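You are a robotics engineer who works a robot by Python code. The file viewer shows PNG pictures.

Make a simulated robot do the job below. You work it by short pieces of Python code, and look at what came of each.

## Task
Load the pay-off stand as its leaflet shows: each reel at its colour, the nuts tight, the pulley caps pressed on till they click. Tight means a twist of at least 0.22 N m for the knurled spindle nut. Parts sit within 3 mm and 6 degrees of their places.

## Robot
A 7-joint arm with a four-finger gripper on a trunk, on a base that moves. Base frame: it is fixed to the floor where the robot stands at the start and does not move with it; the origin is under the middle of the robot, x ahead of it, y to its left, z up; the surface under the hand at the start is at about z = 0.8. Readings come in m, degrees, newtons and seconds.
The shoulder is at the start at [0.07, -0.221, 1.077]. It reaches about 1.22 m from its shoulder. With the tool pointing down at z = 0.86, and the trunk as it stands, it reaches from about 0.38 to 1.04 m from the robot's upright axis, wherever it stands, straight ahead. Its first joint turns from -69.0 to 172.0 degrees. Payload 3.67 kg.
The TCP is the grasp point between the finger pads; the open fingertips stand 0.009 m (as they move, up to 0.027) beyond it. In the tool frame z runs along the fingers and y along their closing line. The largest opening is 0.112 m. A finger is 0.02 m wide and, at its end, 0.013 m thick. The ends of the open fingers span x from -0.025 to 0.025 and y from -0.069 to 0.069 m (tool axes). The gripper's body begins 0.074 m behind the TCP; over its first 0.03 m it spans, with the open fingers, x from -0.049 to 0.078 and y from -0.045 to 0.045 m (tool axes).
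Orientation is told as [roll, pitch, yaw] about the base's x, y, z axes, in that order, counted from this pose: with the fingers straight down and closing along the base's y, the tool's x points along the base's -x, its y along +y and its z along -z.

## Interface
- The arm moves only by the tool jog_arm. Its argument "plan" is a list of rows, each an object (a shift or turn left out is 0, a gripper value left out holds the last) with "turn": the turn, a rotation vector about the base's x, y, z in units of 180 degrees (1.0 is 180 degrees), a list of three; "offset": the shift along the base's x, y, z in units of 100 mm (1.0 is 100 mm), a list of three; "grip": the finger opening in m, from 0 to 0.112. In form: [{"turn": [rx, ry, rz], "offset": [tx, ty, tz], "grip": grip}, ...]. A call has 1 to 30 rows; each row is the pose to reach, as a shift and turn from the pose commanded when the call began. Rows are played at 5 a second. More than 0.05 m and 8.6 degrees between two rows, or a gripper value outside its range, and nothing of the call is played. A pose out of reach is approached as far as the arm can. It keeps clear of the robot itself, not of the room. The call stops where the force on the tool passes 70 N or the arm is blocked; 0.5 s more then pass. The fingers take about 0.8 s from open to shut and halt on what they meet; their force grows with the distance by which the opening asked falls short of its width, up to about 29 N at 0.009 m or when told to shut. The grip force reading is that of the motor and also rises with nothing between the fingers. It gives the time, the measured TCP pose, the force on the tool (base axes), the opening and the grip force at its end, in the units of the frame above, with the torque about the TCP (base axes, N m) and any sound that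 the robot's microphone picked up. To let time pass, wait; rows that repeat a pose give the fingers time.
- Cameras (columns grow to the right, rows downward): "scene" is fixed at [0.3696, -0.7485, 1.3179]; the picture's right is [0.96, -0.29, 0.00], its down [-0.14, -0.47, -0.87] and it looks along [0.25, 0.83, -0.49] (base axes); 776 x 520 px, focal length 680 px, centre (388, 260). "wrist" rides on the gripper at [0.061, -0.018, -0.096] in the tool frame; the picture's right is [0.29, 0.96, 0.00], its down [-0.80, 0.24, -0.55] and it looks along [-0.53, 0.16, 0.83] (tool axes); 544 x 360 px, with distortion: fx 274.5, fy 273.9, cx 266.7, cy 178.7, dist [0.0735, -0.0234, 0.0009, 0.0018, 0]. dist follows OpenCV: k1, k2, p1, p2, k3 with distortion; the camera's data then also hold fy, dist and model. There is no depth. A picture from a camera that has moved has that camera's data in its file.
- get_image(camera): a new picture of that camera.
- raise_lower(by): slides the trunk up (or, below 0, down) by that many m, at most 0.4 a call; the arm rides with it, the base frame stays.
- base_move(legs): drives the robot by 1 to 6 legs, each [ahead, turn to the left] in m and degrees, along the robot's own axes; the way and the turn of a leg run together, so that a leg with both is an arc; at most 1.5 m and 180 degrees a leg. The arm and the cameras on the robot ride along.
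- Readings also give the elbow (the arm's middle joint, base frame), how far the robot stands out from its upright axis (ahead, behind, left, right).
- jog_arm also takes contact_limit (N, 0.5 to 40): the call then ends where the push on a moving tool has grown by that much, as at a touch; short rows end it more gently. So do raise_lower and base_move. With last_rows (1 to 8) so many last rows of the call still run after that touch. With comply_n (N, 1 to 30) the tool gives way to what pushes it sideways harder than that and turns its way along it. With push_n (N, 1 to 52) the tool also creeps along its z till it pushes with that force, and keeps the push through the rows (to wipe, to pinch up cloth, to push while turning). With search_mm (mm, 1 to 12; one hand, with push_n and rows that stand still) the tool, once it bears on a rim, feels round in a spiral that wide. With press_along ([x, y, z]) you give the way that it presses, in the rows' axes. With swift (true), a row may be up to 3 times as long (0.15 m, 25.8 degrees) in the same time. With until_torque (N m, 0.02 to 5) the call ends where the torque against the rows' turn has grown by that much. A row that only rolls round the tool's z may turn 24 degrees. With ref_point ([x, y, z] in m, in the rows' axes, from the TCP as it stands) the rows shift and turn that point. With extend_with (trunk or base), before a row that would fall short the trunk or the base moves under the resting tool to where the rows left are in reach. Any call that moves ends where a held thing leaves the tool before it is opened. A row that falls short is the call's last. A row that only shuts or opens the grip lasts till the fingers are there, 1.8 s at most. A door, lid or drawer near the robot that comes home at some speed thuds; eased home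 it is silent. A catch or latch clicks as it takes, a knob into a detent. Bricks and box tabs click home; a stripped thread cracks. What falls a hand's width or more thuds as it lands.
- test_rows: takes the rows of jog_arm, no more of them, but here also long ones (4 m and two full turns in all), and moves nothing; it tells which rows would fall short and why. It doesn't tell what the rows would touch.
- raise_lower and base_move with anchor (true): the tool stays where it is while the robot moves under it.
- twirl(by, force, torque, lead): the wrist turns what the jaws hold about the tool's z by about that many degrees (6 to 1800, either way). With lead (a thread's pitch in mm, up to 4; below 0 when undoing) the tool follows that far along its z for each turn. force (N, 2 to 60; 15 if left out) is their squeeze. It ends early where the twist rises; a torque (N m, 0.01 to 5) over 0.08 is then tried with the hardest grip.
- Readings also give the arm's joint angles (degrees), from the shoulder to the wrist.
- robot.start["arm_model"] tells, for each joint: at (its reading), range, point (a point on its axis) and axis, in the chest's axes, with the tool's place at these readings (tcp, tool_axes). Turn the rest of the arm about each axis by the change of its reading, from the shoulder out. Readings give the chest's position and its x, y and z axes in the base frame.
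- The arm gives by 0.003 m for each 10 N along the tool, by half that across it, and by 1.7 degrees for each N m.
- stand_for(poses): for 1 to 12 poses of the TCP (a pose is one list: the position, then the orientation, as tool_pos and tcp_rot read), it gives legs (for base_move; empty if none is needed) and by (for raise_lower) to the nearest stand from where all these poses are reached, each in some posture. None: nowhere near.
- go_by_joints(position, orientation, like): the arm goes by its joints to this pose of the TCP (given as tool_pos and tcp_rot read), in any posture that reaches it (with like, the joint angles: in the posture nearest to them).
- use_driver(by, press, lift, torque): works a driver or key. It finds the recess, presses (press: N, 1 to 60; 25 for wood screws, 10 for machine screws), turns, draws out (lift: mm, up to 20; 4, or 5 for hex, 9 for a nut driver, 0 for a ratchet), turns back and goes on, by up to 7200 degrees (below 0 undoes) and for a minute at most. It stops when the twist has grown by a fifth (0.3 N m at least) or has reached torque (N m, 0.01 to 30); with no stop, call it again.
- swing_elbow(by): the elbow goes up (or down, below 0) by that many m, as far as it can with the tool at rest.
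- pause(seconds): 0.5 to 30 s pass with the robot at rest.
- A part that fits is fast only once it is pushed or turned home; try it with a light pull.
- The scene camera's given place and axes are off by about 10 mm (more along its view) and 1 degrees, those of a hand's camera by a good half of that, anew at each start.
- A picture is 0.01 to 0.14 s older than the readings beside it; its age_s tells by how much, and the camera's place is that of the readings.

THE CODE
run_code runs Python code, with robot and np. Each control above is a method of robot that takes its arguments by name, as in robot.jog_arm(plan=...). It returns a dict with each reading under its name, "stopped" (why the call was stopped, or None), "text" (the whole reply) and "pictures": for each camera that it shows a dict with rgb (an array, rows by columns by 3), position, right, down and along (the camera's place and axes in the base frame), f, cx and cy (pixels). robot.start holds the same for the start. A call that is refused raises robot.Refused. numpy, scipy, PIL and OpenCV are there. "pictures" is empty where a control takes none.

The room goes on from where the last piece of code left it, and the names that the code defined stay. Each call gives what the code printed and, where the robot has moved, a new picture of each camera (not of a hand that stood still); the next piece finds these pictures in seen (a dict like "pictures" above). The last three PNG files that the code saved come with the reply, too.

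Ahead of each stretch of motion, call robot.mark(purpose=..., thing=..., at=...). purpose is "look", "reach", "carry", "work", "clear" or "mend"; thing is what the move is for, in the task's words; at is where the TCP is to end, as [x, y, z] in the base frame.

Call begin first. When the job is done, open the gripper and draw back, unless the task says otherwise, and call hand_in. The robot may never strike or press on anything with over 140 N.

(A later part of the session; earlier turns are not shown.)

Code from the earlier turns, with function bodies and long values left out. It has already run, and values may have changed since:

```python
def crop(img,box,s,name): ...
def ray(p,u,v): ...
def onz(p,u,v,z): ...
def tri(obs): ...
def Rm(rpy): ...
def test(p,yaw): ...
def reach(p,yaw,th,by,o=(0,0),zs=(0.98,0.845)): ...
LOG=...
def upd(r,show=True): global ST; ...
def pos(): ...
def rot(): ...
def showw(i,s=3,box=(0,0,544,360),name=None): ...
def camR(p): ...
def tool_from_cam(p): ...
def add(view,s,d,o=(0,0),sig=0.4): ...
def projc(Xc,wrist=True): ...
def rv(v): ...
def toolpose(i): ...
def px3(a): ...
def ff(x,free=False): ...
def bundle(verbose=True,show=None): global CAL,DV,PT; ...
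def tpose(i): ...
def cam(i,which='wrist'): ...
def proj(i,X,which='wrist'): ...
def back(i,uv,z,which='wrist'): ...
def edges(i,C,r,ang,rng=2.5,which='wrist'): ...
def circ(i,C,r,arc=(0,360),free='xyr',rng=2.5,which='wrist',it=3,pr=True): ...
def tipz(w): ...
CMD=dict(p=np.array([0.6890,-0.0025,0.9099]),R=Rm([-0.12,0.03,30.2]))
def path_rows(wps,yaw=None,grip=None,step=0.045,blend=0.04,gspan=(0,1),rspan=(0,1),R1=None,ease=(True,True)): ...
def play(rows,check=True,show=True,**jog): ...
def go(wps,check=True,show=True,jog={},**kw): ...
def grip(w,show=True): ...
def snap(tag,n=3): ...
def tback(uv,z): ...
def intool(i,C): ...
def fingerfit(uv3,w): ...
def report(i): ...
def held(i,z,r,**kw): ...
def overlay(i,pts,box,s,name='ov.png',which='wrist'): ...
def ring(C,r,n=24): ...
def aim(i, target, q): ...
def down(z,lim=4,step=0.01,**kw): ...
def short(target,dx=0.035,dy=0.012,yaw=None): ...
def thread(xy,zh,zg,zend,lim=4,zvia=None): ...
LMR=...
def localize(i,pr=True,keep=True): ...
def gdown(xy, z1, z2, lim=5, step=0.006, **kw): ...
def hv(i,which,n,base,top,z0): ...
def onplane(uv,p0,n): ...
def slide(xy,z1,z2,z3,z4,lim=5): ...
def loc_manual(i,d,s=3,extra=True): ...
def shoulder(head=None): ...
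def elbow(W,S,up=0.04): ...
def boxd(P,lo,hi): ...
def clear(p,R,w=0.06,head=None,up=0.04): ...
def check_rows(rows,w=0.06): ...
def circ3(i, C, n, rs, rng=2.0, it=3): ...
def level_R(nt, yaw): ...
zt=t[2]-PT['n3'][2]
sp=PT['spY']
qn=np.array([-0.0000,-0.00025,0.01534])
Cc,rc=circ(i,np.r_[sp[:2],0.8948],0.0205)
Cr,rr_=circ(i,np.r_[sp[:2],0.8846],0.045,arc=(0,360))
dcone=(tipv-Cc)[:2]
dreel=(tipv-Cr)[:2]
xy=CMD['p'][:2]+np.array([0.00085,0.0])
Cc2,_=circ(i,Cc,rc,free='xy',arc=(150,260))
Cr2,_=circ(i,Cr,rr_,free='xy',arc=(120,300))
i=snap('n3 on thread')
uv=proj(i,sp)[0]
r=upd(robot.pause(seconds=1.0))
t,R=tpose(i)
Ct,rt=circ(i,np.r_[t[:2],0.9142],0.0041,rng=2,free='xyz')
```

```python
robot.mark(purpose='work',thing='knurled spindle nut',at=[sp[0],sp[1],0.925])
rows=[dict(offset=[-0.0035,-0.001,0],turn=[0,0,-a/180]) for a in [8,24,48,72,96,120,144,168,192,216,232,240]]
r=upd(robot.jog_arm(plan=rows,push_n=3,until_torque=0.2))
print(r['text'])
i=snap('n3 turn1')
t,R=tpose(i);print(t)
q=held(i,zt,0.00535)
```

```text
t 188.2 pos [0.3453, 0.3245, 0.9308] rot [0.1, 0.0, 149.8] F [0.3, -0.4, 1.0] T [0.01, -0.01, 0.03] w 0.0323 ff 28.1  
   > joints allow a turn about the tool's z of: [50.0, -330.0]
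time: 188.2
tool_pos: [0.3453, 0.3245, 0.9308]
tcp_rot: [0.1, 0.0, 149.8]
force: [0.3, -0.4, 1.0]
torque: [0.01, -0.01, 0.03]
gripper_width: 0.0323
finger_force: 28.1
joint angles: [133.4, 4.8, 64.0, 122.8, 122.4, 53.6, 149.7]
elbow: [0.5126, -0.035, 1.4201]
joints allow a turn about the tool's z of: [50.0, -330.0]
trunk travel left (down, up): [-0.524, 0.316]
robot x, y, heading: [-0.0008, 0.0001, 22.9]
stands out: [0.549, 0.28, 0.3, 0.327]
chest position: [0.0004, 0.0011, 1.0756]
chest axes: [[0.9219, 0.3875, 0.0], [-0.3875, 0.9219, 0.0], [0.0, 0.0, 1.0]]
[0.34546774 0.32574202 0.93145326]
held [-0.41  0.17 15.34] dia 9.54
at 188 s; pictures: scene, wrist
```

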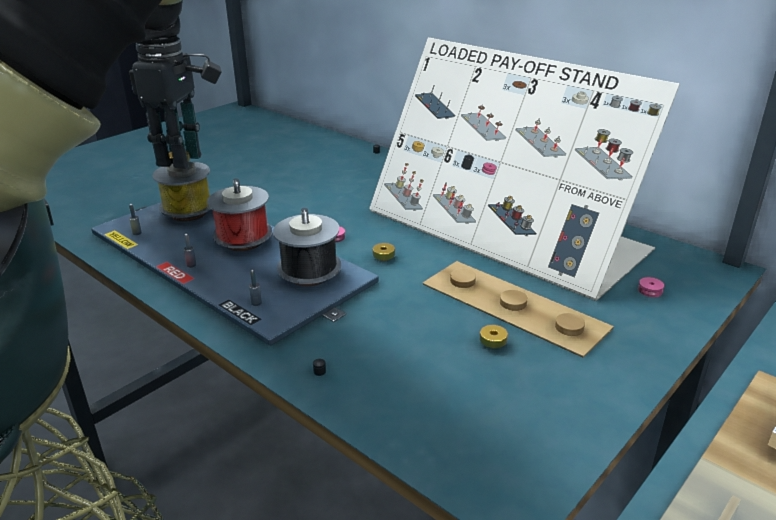

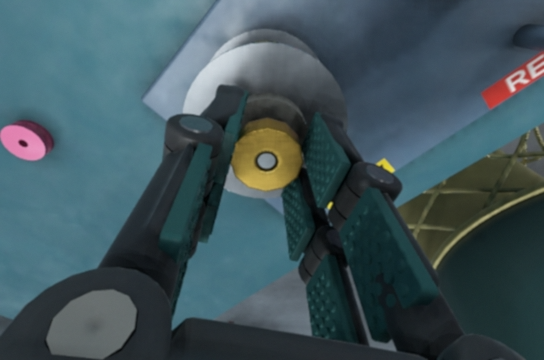

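```python
r=upd(robot.twirl(by=1080,lead=1.5,force=15,torque=0.32))
print(r['text'])
CMD['p']=pos().copy();CMD['R']=rot()
i=snap('n3 twirl1')
t,R=tpose(i);print(t)
uv=proj(i,sp)[0]
crop(LOG[i]['wrist']['rgb'] if 'wrist' in LOG[i] else seen['wrist']['rgb'],(int(uv[0])-110,int(uv[1])-110,int(uv[0])+110,int(uv[1])+70),4,'c.png')
```

```text
t 252.7 pos [0.3437, 0.3252, 0.925] rot [-0.2, -0.8, 149.2] F [-0.1, 0.2, 0.3] T [0.0, 0.01, -0.01] w 0.0477 ff 0.0  
   > mean force: [0.33, 0.18, -0.53]
   > fingers rolled: 1080.0
   > strokes: 7
time: 252.7
tool_pos: [0.3437, 0.3252, 0.925]
tcp_rot: [-0.2, -0.8, 149.2]
force: [-0.1, 0.2, 0.3]
mean force: [0.33, 0.18, -0.53]
torque: [0.0, 0.01, -0.01]
gripper_width: 0.0477
finger_force: 0.0
joint angles: [141.5, 0.0, 57.0, 123.2, 132.3, 43.8, 142.1]
elbow: [0.4524, -0.0193, 1.473]
trunk travel left (down, up): [-0.524, 0.316]
robot x, y, heading: [-0.0009, 0.0001, 22.9]
stands out: [0.52, 0.28, 0.3, 0.302]
chest position: [0.0002, -0.0012, 1.0761]
chest axes: [[0.9219, 0.3875, -0.0002], [-0.3875, 0.9219, 0.0002], [0.0003, -0.0001, 1.0]]
fingers rolled: 1080.0
strokes: 7
[0.3441657  0.32616489 0.92552872]
at 253 s; pictures: scene, wrist, c.png
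```

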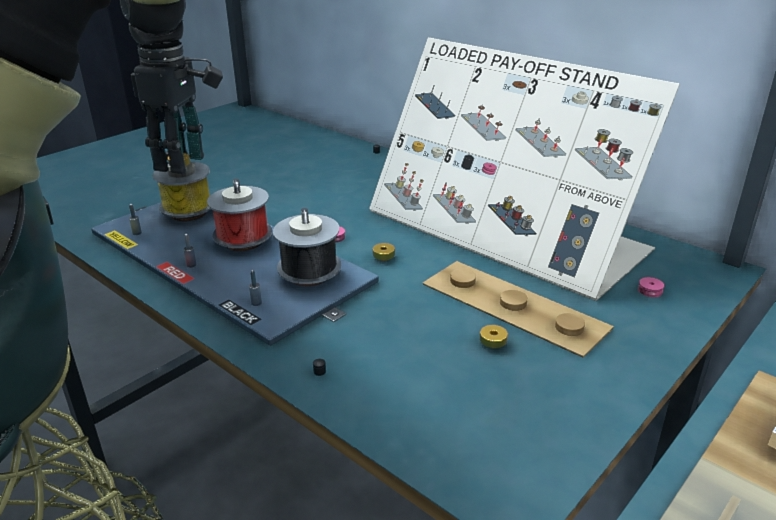

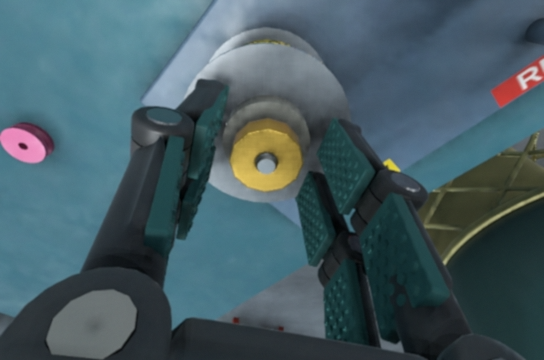

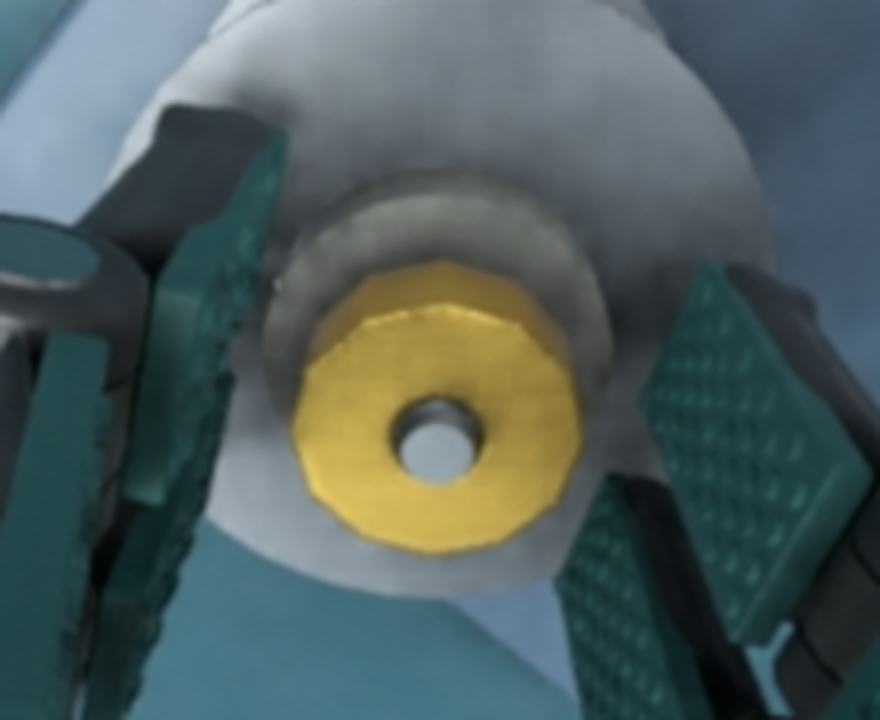

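```python
t,R=tpose(i)
Ct,rt=circ(i,np.r_[sp[:2],0.9142],0.0041,rng=2.5)
Cc3,_=circ(i,np.r_[sp[:2],0.8948],0.022,free='xy',arc=(-100,40))
Cr3,_=circ(i,np.r_[sp[:2],0.8846],0.045,free='xy',arc=(-100,40))
for z in [0.909,0.9105,0.912]:
    Cn,rn=circ(i,np.r_[Ct[:2],z],0.0165,free='xyr')
print('tool',t,'tips z',t[2]-0.027, 'tip in tool',intool(i,Ct))
uv=proj(i,sp)[0]
overlay(i,np.r_[ring(Cc3,0.022),ring(Ct,rt),ring(np.r_[Ct[:2],0.8948],0.0167)],(int(uv[0])-70,int(uv[1])-80,int(uv[0])+70,int(uv[1])+50),6)
```

```text
view 93 C [0.3449 0.326  0.9142] dia 9.4 inl 25 med 0.36
  view 93 C [0.3449 0.3266 0.8948] dia 44.0 inl 56 med 0.09
  view 93 C [0.3446 0.3265 0.8846] dia 90.0 inl 19 med 0.25
  view 93 C [0.3431 0.3271 0.909 ] dia 32.83 inl 50 med 0.26
  view 93 C [0.344  0.3268 0.9105] dia 32.39 inl 51 med 0.24
  view 93 C [0.3449 0.3266 0.912 ] dia 31.94 inl 50 med 0.26
tool [0.3441657  0.32616489 0.92552872] tips z 0.8985287163824281 tip in tool [ 0.00086035 -0.00022193  0.01131955]
at 253 s; pictures: ov.png
```

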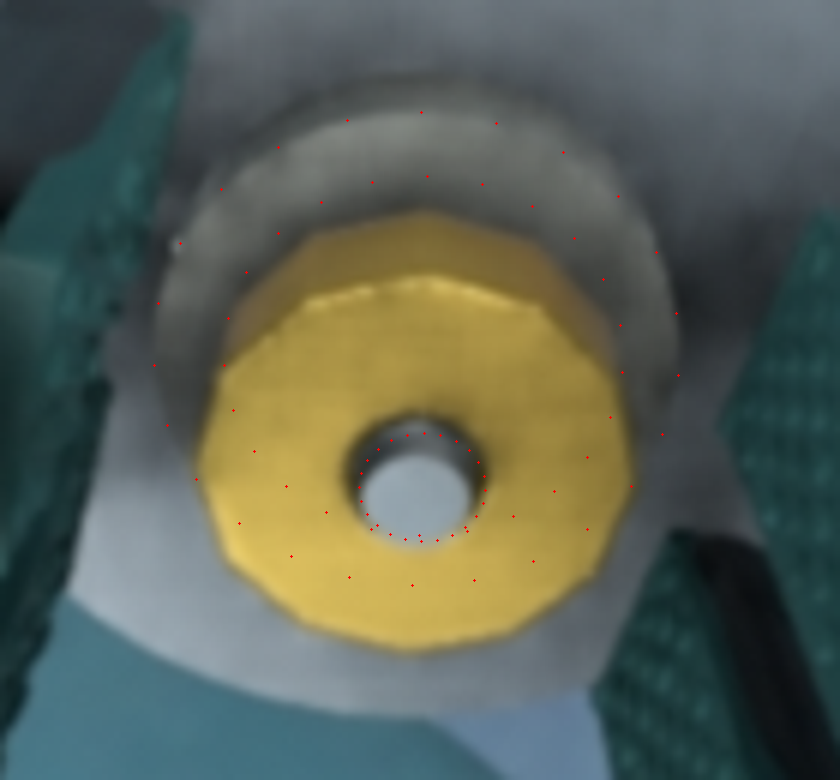

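```python
r=upd(robot.twirl(by=720,lead=1.5,force=15,torque=0.32))
print(r['text'])
CMD['p']=pos().copy();CMD['R']=rot()
i=snap('n3 twirl2')
t,R=tpose(i);print(t)
Cc3,_=circ(i,np.r_[sp[:2],0.8948],0.022,free='xy',arc=(0,360))
uv=proj(i,sp)[0]
overlay(i,np.r_[ring(Cc3,0.022),ring(np.r_[Cc3[:2],0.8948],0.0167)],(int(uv[0])-70,int(uv[1])-80,int(uv[0])+70,int(uv[1])+50),6)
```

```text
t 273.8 pos [0.3458, 0.3251, 0.9244] rot [-0.7, -0.1, -116.4] F [-0.2, -0.2, 0.9] T [0.01, -0.01, -0.01] w 0.0477 ff 0.0 STOP the twist at the wrist rose to the torque asked for
   > mean force: [-0.39, -0.01, 0.14]
   > fingers rolled: 136.0
   > strokes: 3
   > stopped: the twist at the wrist rose to the torque asked for
time: 273.8
tool_pos: [0.3458, 0.3251, 0.9244]
tcp_rot: [-0.7, -0.1, -116.4]
force: [-0.2, -0.2, 0.9]
mean force: [-0.39, -0.01, 0.14]
torque: [0.01, -0.01, -0.01]
gripper_width: 0.0477
finger_force: 0.0
joint angles: [124.9, 8.1, 69.7, 123.0, 114.9, 60.5, 61.1]
elbow: [0.5643, -0.0442, 1.3667]
trunk travel left (down, up): [-0.525, 0.315]
robot x, y, heading: [-0.0009, 0.0001, 22.9]
stands out: [0.591, 0.28, 0.3, 0.353]
chest position: [0.0001, -0.0012, 1.0762]
chest axes: [[0.9219, 0.3875, -0.0002], [-0.3875, 0.9219, 0.0002], [0.0002, -0.0001, 1.0]]
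fingers rolled: 136.0
strokes: 3
stopped: the twist at the wrist rose to the torque asked for
[0.34458509 0.3256313  0.924612  ]
  view 94 C [0.3445 0.3256 0.8948] dia 44.0 inl 47 med 0.15
at 274 s; pictures: scene, wrist, ov.png
```

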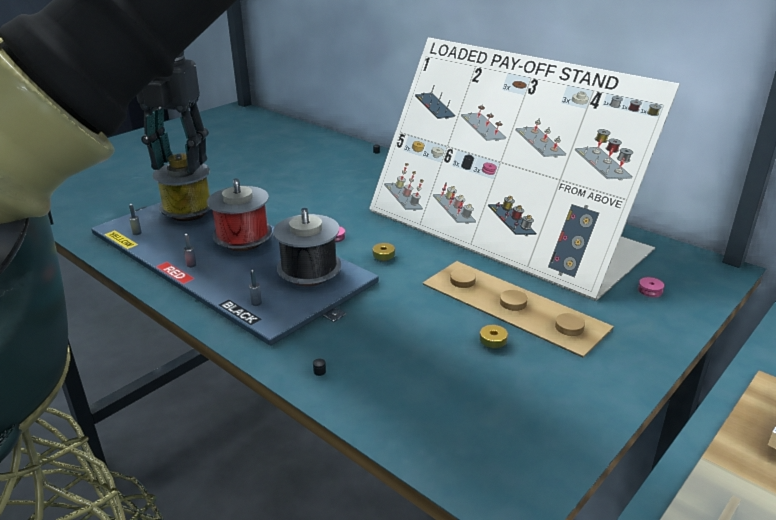

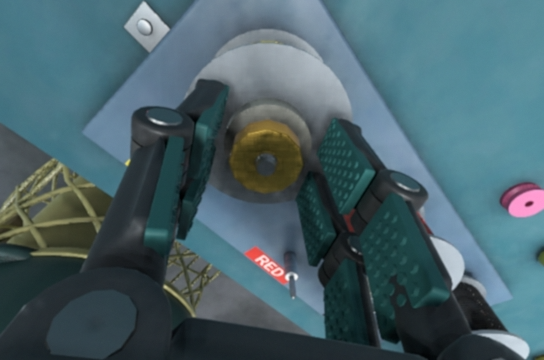

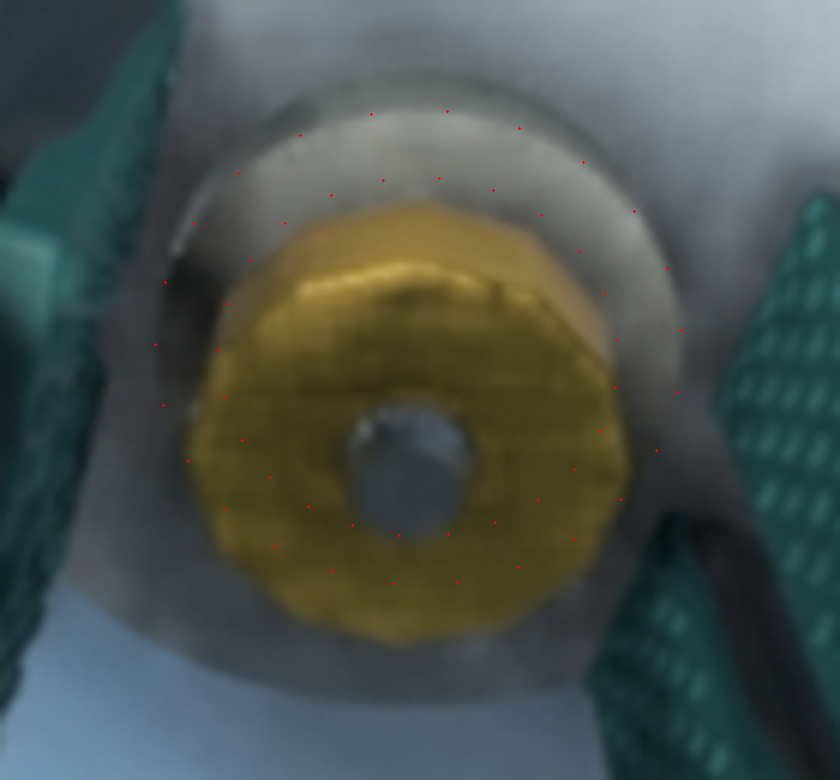

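```python
n2=PT['n2'];print(n2)
img=np.mean([robot.get_image(camera='scene')['pictures']['scene']['rgb'].astype(float) for _ in range(5)],0).astype(np.uint8)
crop(img,(460,310,530,360),12,'c.png')
CMD['p']=np.array([0.3452,0.3256,0.9248]);CMD['R']=rot()
p=CMD['p']
rows=path_rows([[p[0],p[1],0.975],[n2[0],n2[1],0.975],[n2[0],n2[1],0.885]],yaw=30,grip=0.052,gspan=(0.3,1),rspan=(0.06,0.85),blend=0.03)
check_rows(rows,0.052)
for x in rows: print((CMD['p']+np.array(x['offset'])/10).round(3),(np.array(x['turn'])*180).round(1))
print(robot.test_rows(plan=rows)['text'])
print(clear(np.array([n2[0],n2[1],0.83]),Rm([0,0,30]),0.052))
```

```text
[0.62023144 0.10298846 0.81459142]
min clearance arm, grip, wall [0.193 0.092 0.295]
[0.345 0.326 0.933] [ 0. -0.  0.]
[0.345 0.326 0.947] [ 0. -0.  0.]
[0.35  0.322 0.966] [ 0.  -0.   5.4]
[0.363 0.311 0.974] [ 0.1 -0.  13.1]
[0.378 0.299 0.975] [ 0.1 -0.1 20.8]
[0.393 0.287 0.975] [ 0.2 -0.1 28.5]
[0.408 0.274 0.975] [ 0.2 -0.1 36.2]
[0.424 0.262 0.975] [ 0.2 -0.2 43.9]
[0.439 0.25  0.975] [ 0.3 -0.2 51.5]
[0.454 0.237 0.975] [ 0.3 -0.2 59.2]
[0.469 0.225 0.975] [ 0.4 -0.2 66.9]
[0.485 0.213 0.975] [ 0.4 -0.3 74.6]
[0.5   0.201 0.975] [ 0.4 -0.3 82.3]
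[0.515 0.188 0.975] [ 0.5 -0.3 90. ]
[0.53  0.176 0.975] [ 0.5 -0.4 97.7]
[0.545 0.164 0.975] [  0.6  -0.4 105.4]
[0.561 0.151 0.975] [  0.6  -0.4 113.1]
[0.576 0.139 0.975] [  0.6  -0.4 120.8]
[0.591 0.127 0.975] [  0.7  -0.5 128.4]
[0.606 0.114 0.973] [  0.7  -0.5 136.1]
[0.618 0.105 0.962] [  0.8  -0.5 143.8]
[0.62  0.103 0.943] [  0.8  -0.5 146.4]
[0.62  0.103 0.923] [  0.8  -0.5 146.4]
[0.62  0.103 0.904] [  0.8  -0.5 146.4]
[0.62  0.103 0.891] [  0.8  -0.5 146.4]
[0.62  0.103 0.885] [  0.8  -0.5 146.4]
every row is in reach
{'arm': np.float64(0.166), 'grip': np.float64(0.075), 'wall': np.float64(0.296), 'low': np.float64(0.803), 'E': [0.63, -0.38, 1.1]}
at 274 s; pictures: scene, wrist, c.png
```

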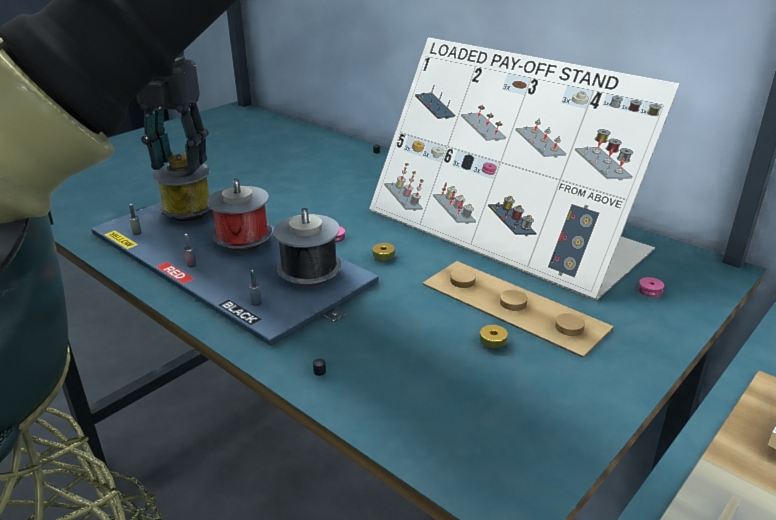

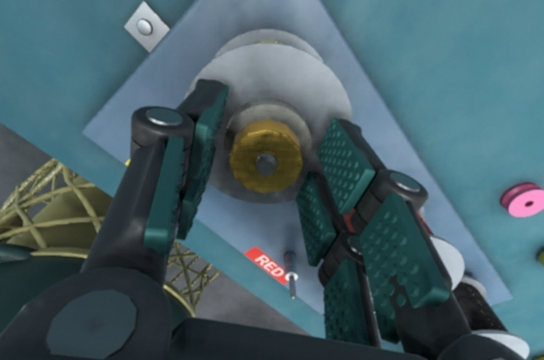

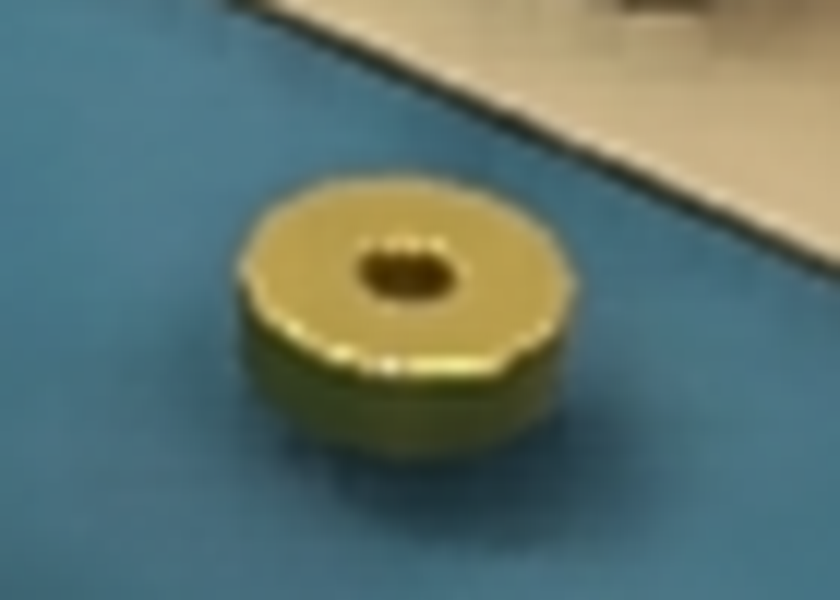

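```python
robot.mark(purpose='reach',thing='knurled spindle nut',at=[n2[0],n2[1],0.83])
r=play(rows,False,True)
LMR.pop('spY',None)
i=snap('n2 hover');localize(i)
C,rr=circ(i,PT['n2'],0.0163)
C2,rr2=circ(i,PT['n2'],0.00525)
print(intool(i,C2))
img=np.mean([robot.get_image(camera='scene')['pictures']['scene']['rgb'].astype(float) for _ in range(5)],0).astype(np.uint8)
crop(img,(140,130,290,260),6,'c.png')
uv=proj(i,PT['n2'])[0];print(uv)
overlay(i,np.r_[ring(C,rr),ring(C2,rr2)],(int(uv[0])-70,int(uv[1])-60,int(uv[0])+70,int(uv[1])+60),4)
```

```text
t 279.4 pos [0.6196, 0.1019, 0.8841] rot [0.0, 0.2, 29.8] F [0.9, 0.3, -0.3] T [0.02, -0.01, 0.01] w 0.0519 ff 0.2  
   > joints allow a turn about the tool's z of: [290.0, -50.0]
   read-cmd mm [-0.6 -1.1 -0.9]
loc 95 ['n2', 'pk2'] maxres px 0.16
95 vis-cmd [-0.23 -0.74 -0.75] read-cmd [-0.63 -1.09 -0.9 ] cam-cmd [ 0.3  -0.65 -0.88] rot [2.000e-02 1.900e-01 2.985e+01]
  view 95 C [0.6204 0.103  0.8146] dia 32.84 inl 61 med 0.2
  view 95 C [0.6203 0.103  0.8146] dia 10.51 inl 68 med 0.11
[-0.00086843  0.00051222  0.06966068]
[266.73919746 118.7980777 ]
at 279 s; pictures: scene, wrist, c.png, ov.png
```

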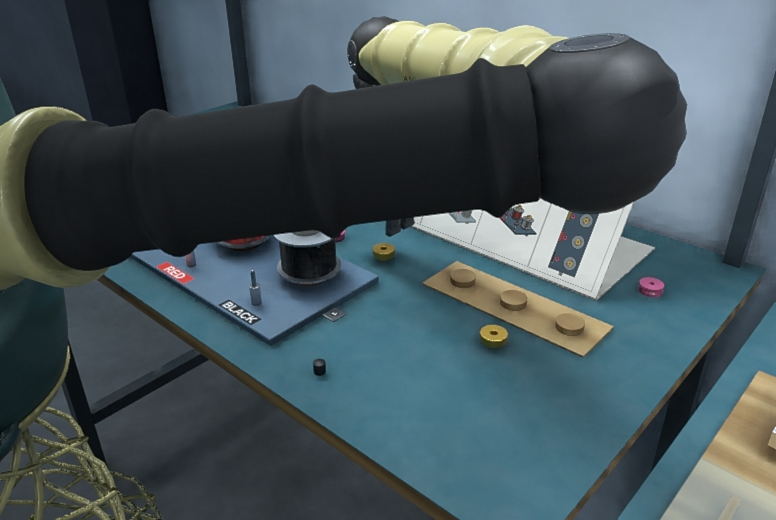

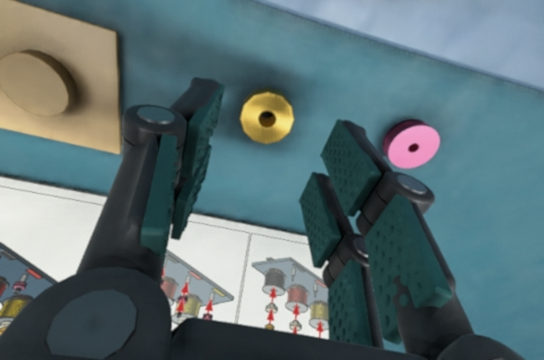

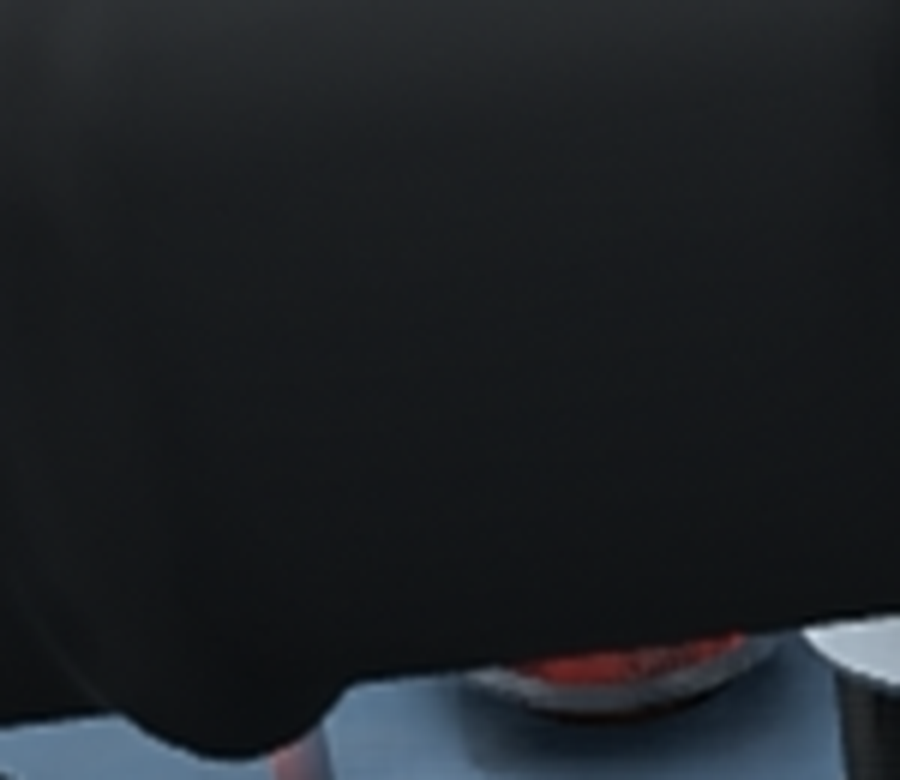

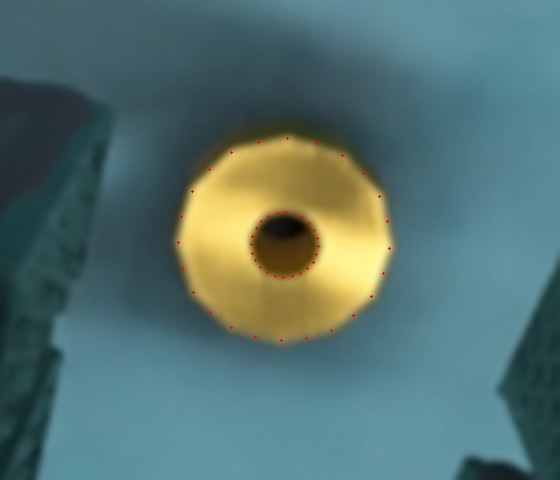

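```python
PT['n2'][:2]=(C[:2]+C2[:2])/2
xy=aim(i,PT['n2'],np.zeros(3));print(xy)
r=go([[xy[0],xy[1],0.86],[xy[0],xy[1],0.8305]],step=0.025,blend=0.01)
r=grip(0.0)
LMR.pop('n2')
i=snap('n2 held')
t,R=tpose(i);zt=t[2]-PT['n2'][2];print(t,zt)
q=held(i,zt,0.00535);q2=held(i,zt,0.0165)
assert 0.031<r['gripper_width']<0.034 and np.abs(q[:2]).max()<0.0015
sp=PT['spR']
robot.mark(purpose='carry',thing='knurled spindle nut',at=[sp[0],sp[1],0.932])
s=short(sp,0.03,0.008)
p=CMD['p']
rows=path_rows([[p[0],p[1],0.975],[s[0],s[1],0.975],[s[0],s[1],0.962]],yaw=30,blend=0.04)
for x in rows: print((CMD['p']+np.array(x['offset'])/10).round(3))
check_rows(rows,0.035)
r=play(rows,False,True)
i=snap('n2 short');localize(i)
q=held(i,zt,0.00535);q2=held(i,zt,0.0165)
C,rr=circ(i,sp,0.0041,rng=2)
Cc,rc=circ(i,np.r_[sp[:2],0.8948],0.022)
Cr,rr_=circ(i,np.r_[sp[:2],0.8846],0.045,arc=(0,360))
uv=proj(i,sp)[0]
overlay(i,np.r_[ring(C,0.0041),ring(Cc,rc),ring(Cr,rr_)],(int(uv[0])-90,int(uv[1])-70,int(uv[0])+90,int(uv[1])+90),5)
```

```text
[0.62055944 0.10373882]
t 280.7 pos [0.6214, 0.1025, 0.8293] rot [0.0, 0.1, 29.8] F [0.3, 0.1, -1.0] T [0.0, 0.0, 0.01] w 0.0519 ff 0.0  
   > joints allow a turn about the tool's z of: [280.0, -50.0]
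   read-cmd mm [ 0.8 -1.2 -1.2]
t 281.5 pos [0.6211, 0.1024, 0.8294] rot [0.0, 0.2, 29.8] F [0.7, -0.1, 0.2] T [0.0, 0.01, 0.0] w 0.032 ff 29.0  
   > mean force: [-0.38, -0.11, 0.34]
   > joints allow a turn about the tool's z of: [280.0, -50.0]
   read-cmd mm [ 0.5 -1.3 -1.1]
[0.62063907 0.10233566 0.83037548] 0.015784051667191323
held [-0.31 -0.1  15.78] dia 11.02
held [-0.68 -0.02 15.78] dia 33.58
[0.621 0.104 0.847]
[0.621 0.104 0.878]
[0.621 0.104 0.919]
[0.615 0.107 0.96 ]
[0.584 0.126 0.975]
[0.549 0.147 0.975]
[0.513 0.168 0.975]
[0.478 0.19  0.975]
[0.455 0.204 0.973]
[0.452 0.205 0.962]
min clearance arm, grip, wall [0.174 0.076 0.295]
t 284.0 pos [0.452, 0.2035, 0.9612] rot [0.0, 0.2, 29.8] F [-0.4, -0.6, -0.8] T [-0.02, 0.01, -0.05] w 0.032 ff 28.9  
   > joints allow a turn about the tool's z of: [310.0, -80.0]
   read-cmd mm [-0.4 -1.6 -0.8]
loc 97 ['spR', 'pk3'] maxres px 0.21
97 vis-cmd [-0.44 -0.9  -0.06] read-cmd [-0.44 -1.65 -0.8 ] cam-cmd [-1.1  -1.18 -0.61] rot [ 0.07  0.18 29.85]
held [-0.33 -0.19 15.78] dia 11.06
held [-0.73  0.1  15.78] dia 33.07
  view 97 C [0.4225 0.1971 0.9143] dia 8.0 inl 53 med 0.1
  view 97 C [0.4219 0.1968 0.8948] dia 44.0 inl 69 med 0.09
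  view 97 C [0.4219 0.1966 0.8846] dia 90.02 inl 33 med 0.08
at 284 s; pictures: scene, wrist, ov.png
```

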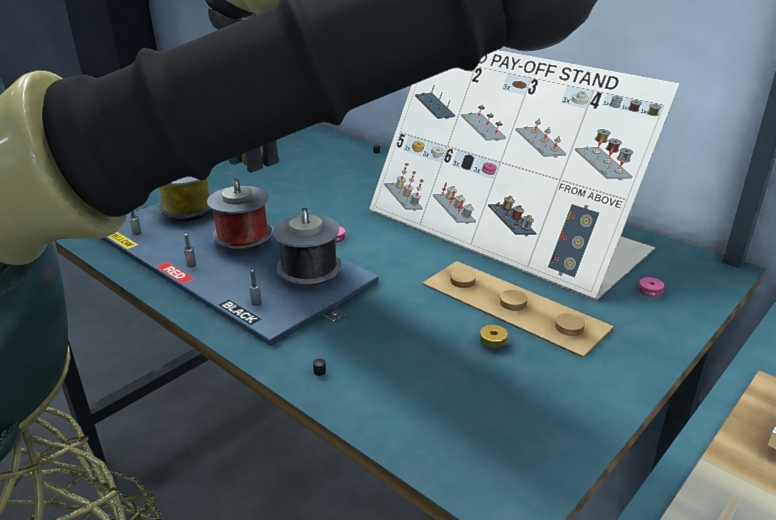

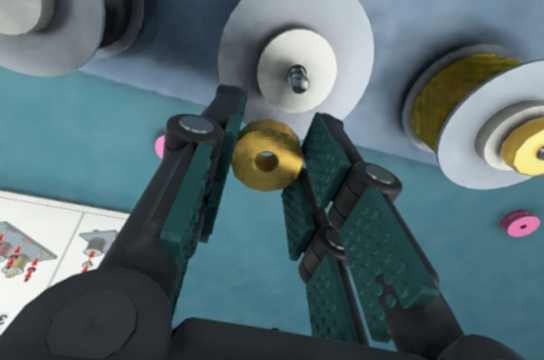

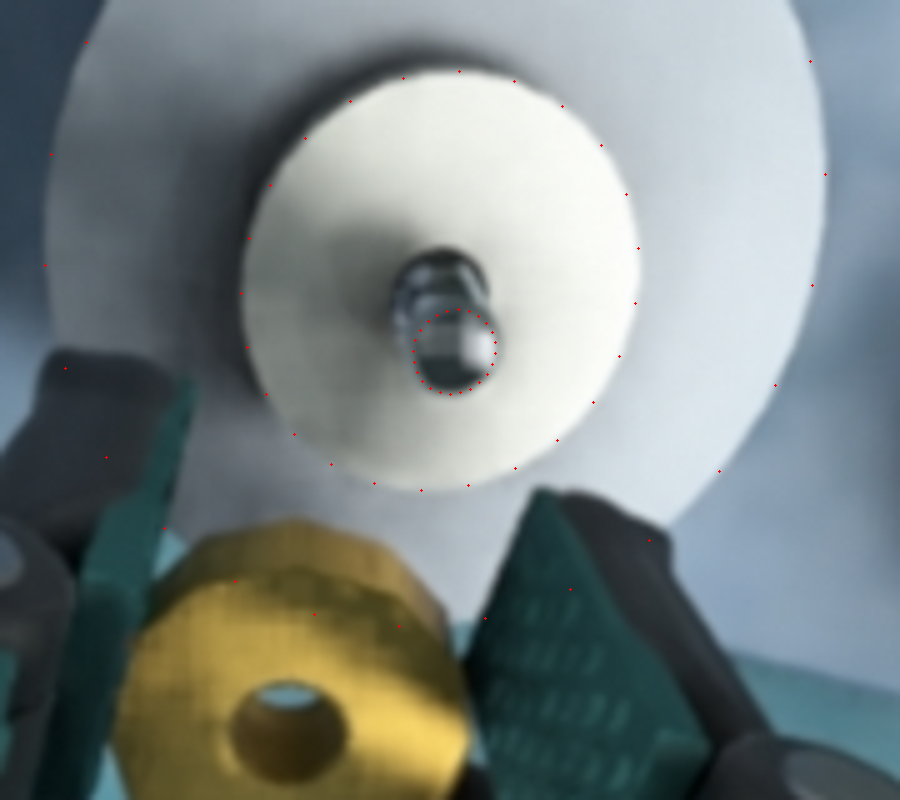

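```python
qn=np.array([-0.00045,-0.00012,zt])
tipv=C.copy();dcone=(tipv-Cc)[:2];dreel=(tipv-Cr)[:2]
xy=aim(i,tipv,qn);print(xy)
r=go([[xy[0],xy[1],0.958],[xy[0],xy[1],0.953]],step=0.02,blend=0.01)
i=snap('n2 hover sp')
Cc2,_=circ(i,Cc,rc,free='xy',arc=(140,280))
Cr2,_=circ(i,Cr,rr_,free='xy',arc=(120,300))
t,R=tpose(i)
ax=(t+R@[qn[0],qn[1],0.0325]);err=((Cc2[:2]+dcone)+(Cr2[:2]+dreel))/2-ax[:2]
print('nut axis at',ax.round(4),'tip est',(Cc2[:2]+dcone).round(4),(Cr2[:2]+dreel).round(4),'err mm',(err*1e3).round(2))
```

```text
[0.42249402 0.19783948]
t 285.0 pos [0.4204, 0.1969, 0.9525] rot [0.0, 0.1, 29.8] F [0.2, 0.0, -2.1] T [0.01, 0.03, -0.04] w 0.032 ff 28.8  
   > joints allow a turn about the tool's z of: [310.0, -80.0]
   read-cmd mm [-2.1 -0.9 -0.5]
  view 98 C [0.4215 0.1966 0.8948] dia 44.0 inl 54 med 0.09
  view 98 C [0.4215 0.1963 0.8846] dia 90.02 inl 54 med 0.16
nut axis at [0.422  0.1974 0.9206] tip est [0.422  0.1969] [0.422  0.1967] err mm [ 0.05 -0.57]
at 285 s; pictures: scene, wrist
```

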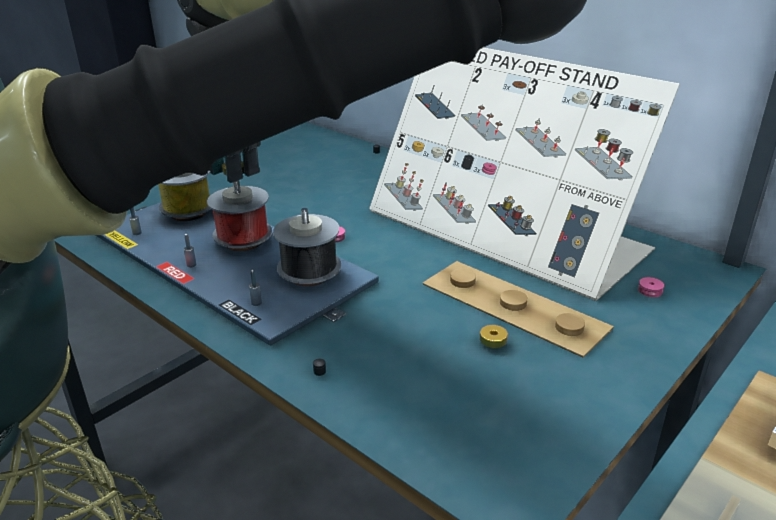

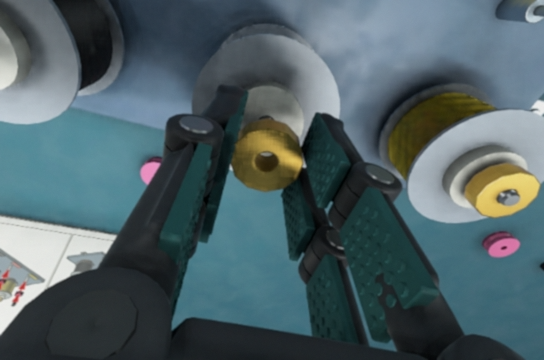

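```python
xy=CMD['p'][:2]+err*0.8
p=CMD['p'].copy()
rows=[dict(offset=[float((xy[0]-p[0])*10),float((xy[1]-p[1])*10),float((z-p[2])*10)]) for z in [0.950,0.946,0.942,0.938,0.935,0.933,0.931,0.929]]
r=upd(robot.jog_arm(plan=rows,contact_limit=3))
CMD['p']=np.array([xy[0],xy[1],pos()[2]+0.0005])
i=snap('n2 on thread')
t,R=tpose(i);print(t)
q=held(i,zt,0.00535)
crop(seen['wrist']['rgb'] if 'wrist' not in LOG[i] else LOG[i]['wrist']['rgb'],(180,60,544,270),3,'c.png')
```

```text
t 287.2 pos [0.4222, 0.1959, 0.9302] rot [0.0, 0.1, 29.8] F [-2.1, 0.8, -2.4] T [-0.01, -0.02, 0.01] w 0.032 ff 29.1 STOP stopped in row 8: the force on the tool changed by as much as was asked; the commanded pose now lies on the row's line, as far along as the tool got
   > joints allow a turn about the tool's z of: [310.0, -80.0]
   > stopped in row 8: the force on the tool changed by as much as was asked; the commanded pose now lies on the row's line, as far along as the tool got
[0.42247303 0.1967595  0.93137457]
held [-0.41 -0.03 15.78] dia 10.89
at 287 s; pictures: scene, wrist, c.png
```

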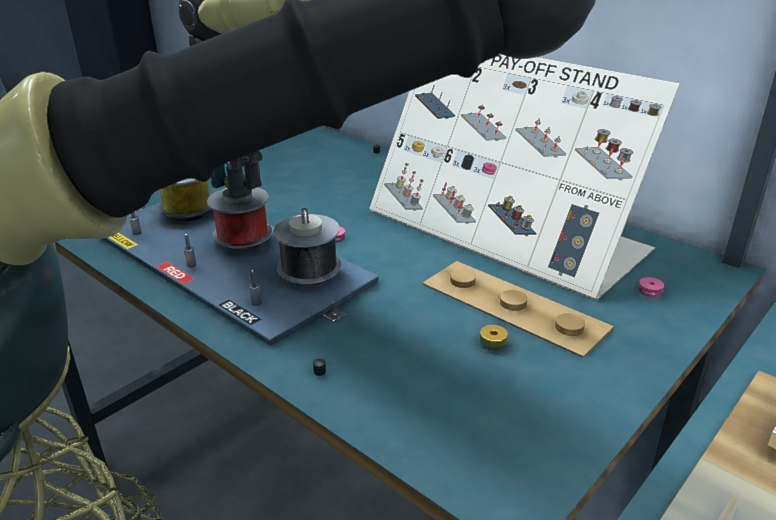

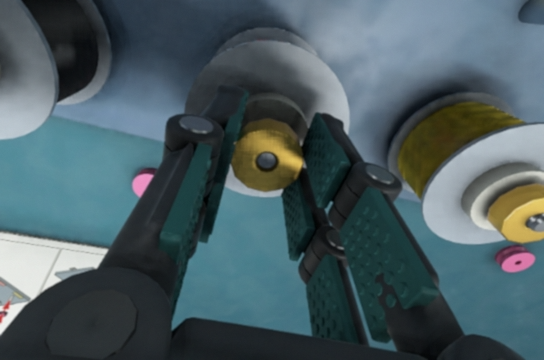

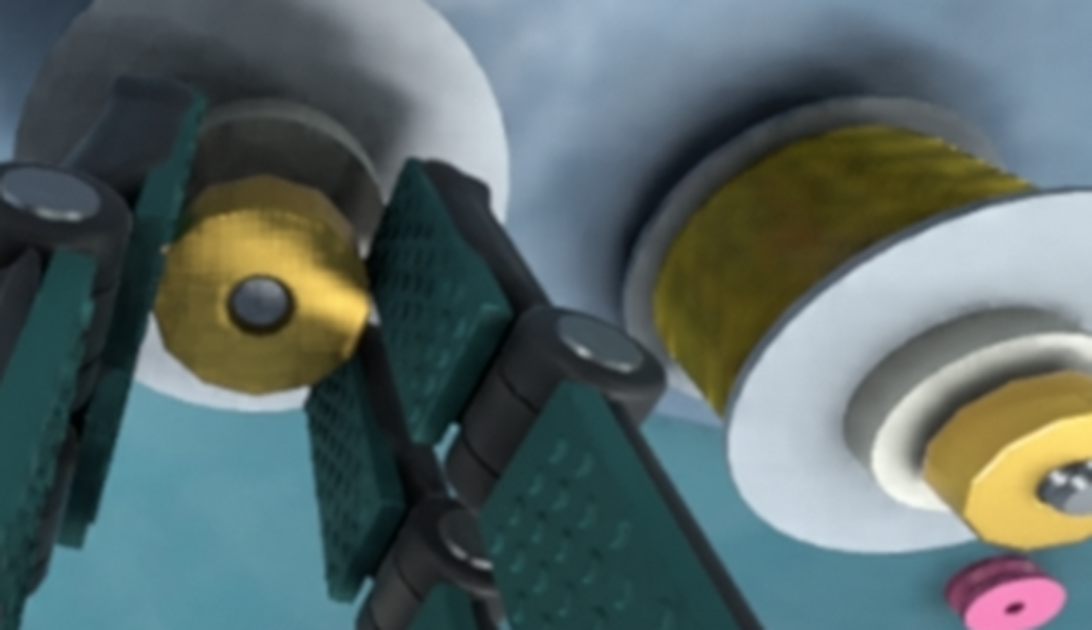

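```python
robot.mark(purpose='work',thing='knurled spindle nut',at=[sp[0],sp[1],0.926])
rows=[dict(offset=[-0.003,0.001,0],turn=[0,0,-a/180]) for a in [8,24,48,72,96,120,144,160,168]]
r=upd(robot.jog_arm(plan=rows,push_n=3,until_torque=0.2))
i=snap('n2 turn1');t,R=tpose(i);print(t,r['joint_angles'] if 'joint_angles' in r else '')
assert not r['stopped'] and t[2]>0.927
r=upd(robot.twirl(by=1440,lead=1.5,force=15,torque=0.32))
print(r['text'])
CMD['p']=pos().copy();CMD['R']=rot()
i=snap('n2 twirl')
t,R=tpose(i);print(t)
Cc3,_=circ(i,np.r_[sp[:2],0.8948],0.022,free='xy',arc=(0,360))
for z in [0.909,0.9105,0.912]:
    Cn,rn=circ(i,np.r_[Cc3[:2],z],0.0165,free='xyr')
uv=proj(i,sp)[0]
overlay(i,np.r_[ring(Cc3,0.022),ring(np.r_[Cc3[:2],0.8948],0.0167)],(int(uv[0])-70,int(uv[1])-80,int(uv[0])+70,int(uv[1])+50),6)
```

```text
t 290.1 pos [0.4232, 0.1954, 0.9295] rot [-0.2, 0.1, -138.3] F [-2.0, 1.7, 4.8] T [-0.01, -0.03, 0.03] w 0.032 ff 29.0  
   > joints allow a turn about the tool's z of: [140.0, -250.0]
[0.42250411 0.19674908 0.9300133 ] 
t 357.4 pos [0.4233, 0.1976, 0.9262] rot [-0.1, -0.9, 100.1] F [0.9, 0.1, -0.8] T [0.01, -0.01, -0.02] w 0.048 ff 0.1  
   > mean force: [0.09, -0.03, -0.52]
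   > fingers rolled: 1200.0
   > strokes: 8
time: 357.4
tool_pos: [0.4233, 0.1976, 0.9262]
tcp_rot: [-0.1, -0.9, 100.1]
force: [0.9, 0.1, -0.8]
mean force: [0.09, -0.03, -0.52]
torque: [0.01, -0.01, -0.02]
gripper_width: 0.048
finger_force: 0.1
joint angles: [154.5, 3.4, 37.5, 133.3, 145.8, 31.7, 166.2]
elbow: [0.3859, -0.0877, 1.5347]
trunk travel left (down, up): [-0.526, 0.314]
robot x, y, heading: [-0.0009, 0.0001, 22.9]
stands out: [0.528, 0.28, 0.3, 0.324]
chest position: [0.0004, 0.0005, 1.0786]
chest axes: [[0.9219, 0.3875, -0.0002], [-0.3875, 0.9219, 0.0003], [0.0003, -0.0002, 1.0]]
fingers rolled: 1200.0
strokes: 8
[0.42303075 0.19833812 0.92648469]
  view 101 C [0.4227 0.1981 0.8948] dia 44.0 inl 36 med 0.2
  view 101 C [0.4228 0.1991 0.909 ] dia 32.68 inl 48 med 0.29
  view 101 C [0.4232 0.1983 0.9105] dia 32.23 inl 49 med 0.29
  view 101 C [0.4236 0.1975 0.912 ] dia 31.8 inl 50 med 0.31
at 357 s; pictures: scene, wrist, ov.png
```

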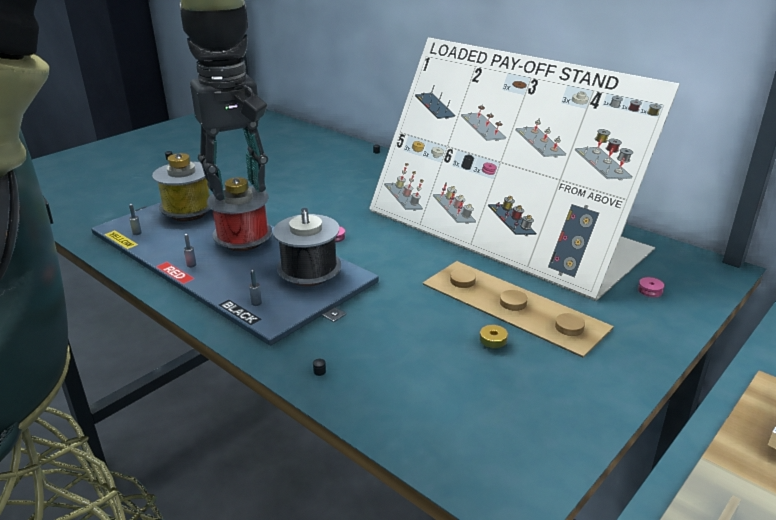

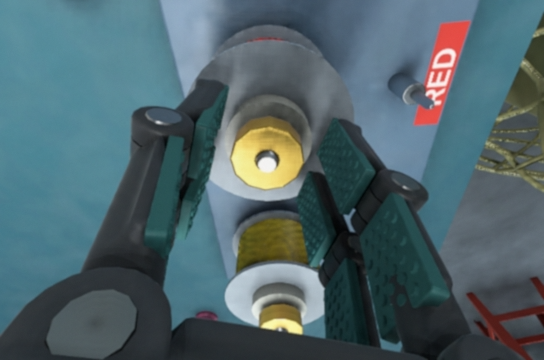

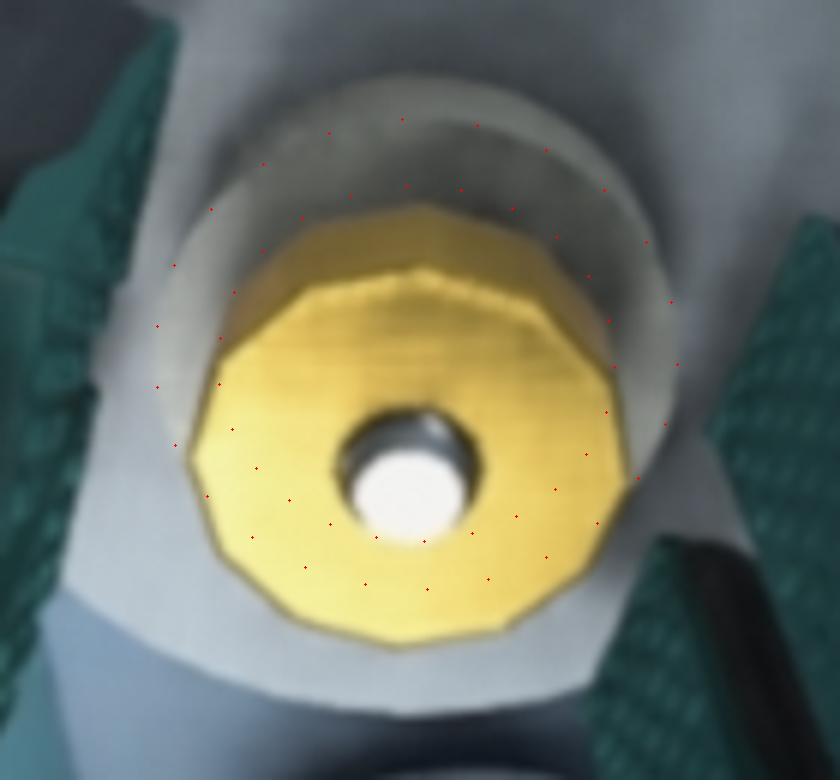

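```python
r=upd(robot.twirl(by=540,lead=1.5,force=15,torque=0.32))
print(r['text'])
CMD['p']=pos().copy();CMD['R']=rot()
i=snap('n2 twirl2')
t,R=tpose(i);print(t)
Cc3,_=circ(i,np.r_[sp[:2],0.8948],0.022,free='xy',arc=(0,360))
for z in [0.909,0.9105,0.912]:
    Cn,rn=circ(i,np.r_[Cc3[:2],z],0.0165,free='xyr')
img=np.mean([robot.get_image(camera='scene')['pictures']['scene']['rgb'].astype(float) for _ in range(5)],0).astype(np.uint8)
crop(img,(140,130,290,260),6,'c.png')
```

```text
t 378.1 pos [0.4228, 0.1975, 0.9248] rot [-0.4, 0.1, -114.4] F [0.1, 0.9, -0.2] T [-0.03, 0.01, -0.01] w 0.0489 ff 0.0 STOP the twist at the wrist rose to the torque asked for
   > mean force: [-0.24, 0.16, -0.19]
   > fingers rolled: 86.0
   > strokes: 3
   > stopped: the twist at the wrist rose to the torque asked for
time: 378.1
tool_pos: [0.4228, 0.1975, 0.9248]
tcp_rot: [-0.4, 0.1, -114.4]
force: [0.1, 0.9, -0.2]
mean force: [-0.24, 0.16, -0.19]
torque: [-0.03, 0.01, -0.01]
gripper_width: 0.0489
finger_force: 0.0
joint angles: [132.0, 23.2, 58.7, 133.1, 113.8, 57.1, 49.3]
elbow: [0.5664, -0.1922, 1.388]
trunk travel left (down, up): [-0.526, 0.314]
robot x, y, heading: [-0.0008, 0.0001, 22.9]
stands out: [0.549, 0.28, 0.3, 0.488]
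chest position: [0.0003, 0.0005, 1.0786]
chest axes: [[0.9219, 0.3875, -0.0002], [-0.3875, 0.9219, 0.0003], [0.0003, -0.0002, 1.0]]
fingers rolled: 86.0
strokes: 3
stopped: the twist at the wrist rose to the torque asked for
[0.42255896 0.19821553 0.9252902 ]
  view 102 C [0.4214 0.1981 0.8948] dia 44.0 inl 38 med 0.26
  view 102 C [0.4216 0.1972 0.909 ] dia 32.87 inl 37 med 0.36
  view 102 C [0.4218 0.198  0.9105] dia 32.41 inl 33 med 0.39
  view 102 C [0.4219 0.1989 0.912 ] dia 31.94 inl 31 med 0.41
at 378 s; pictures: scene, wrist, c.png
```

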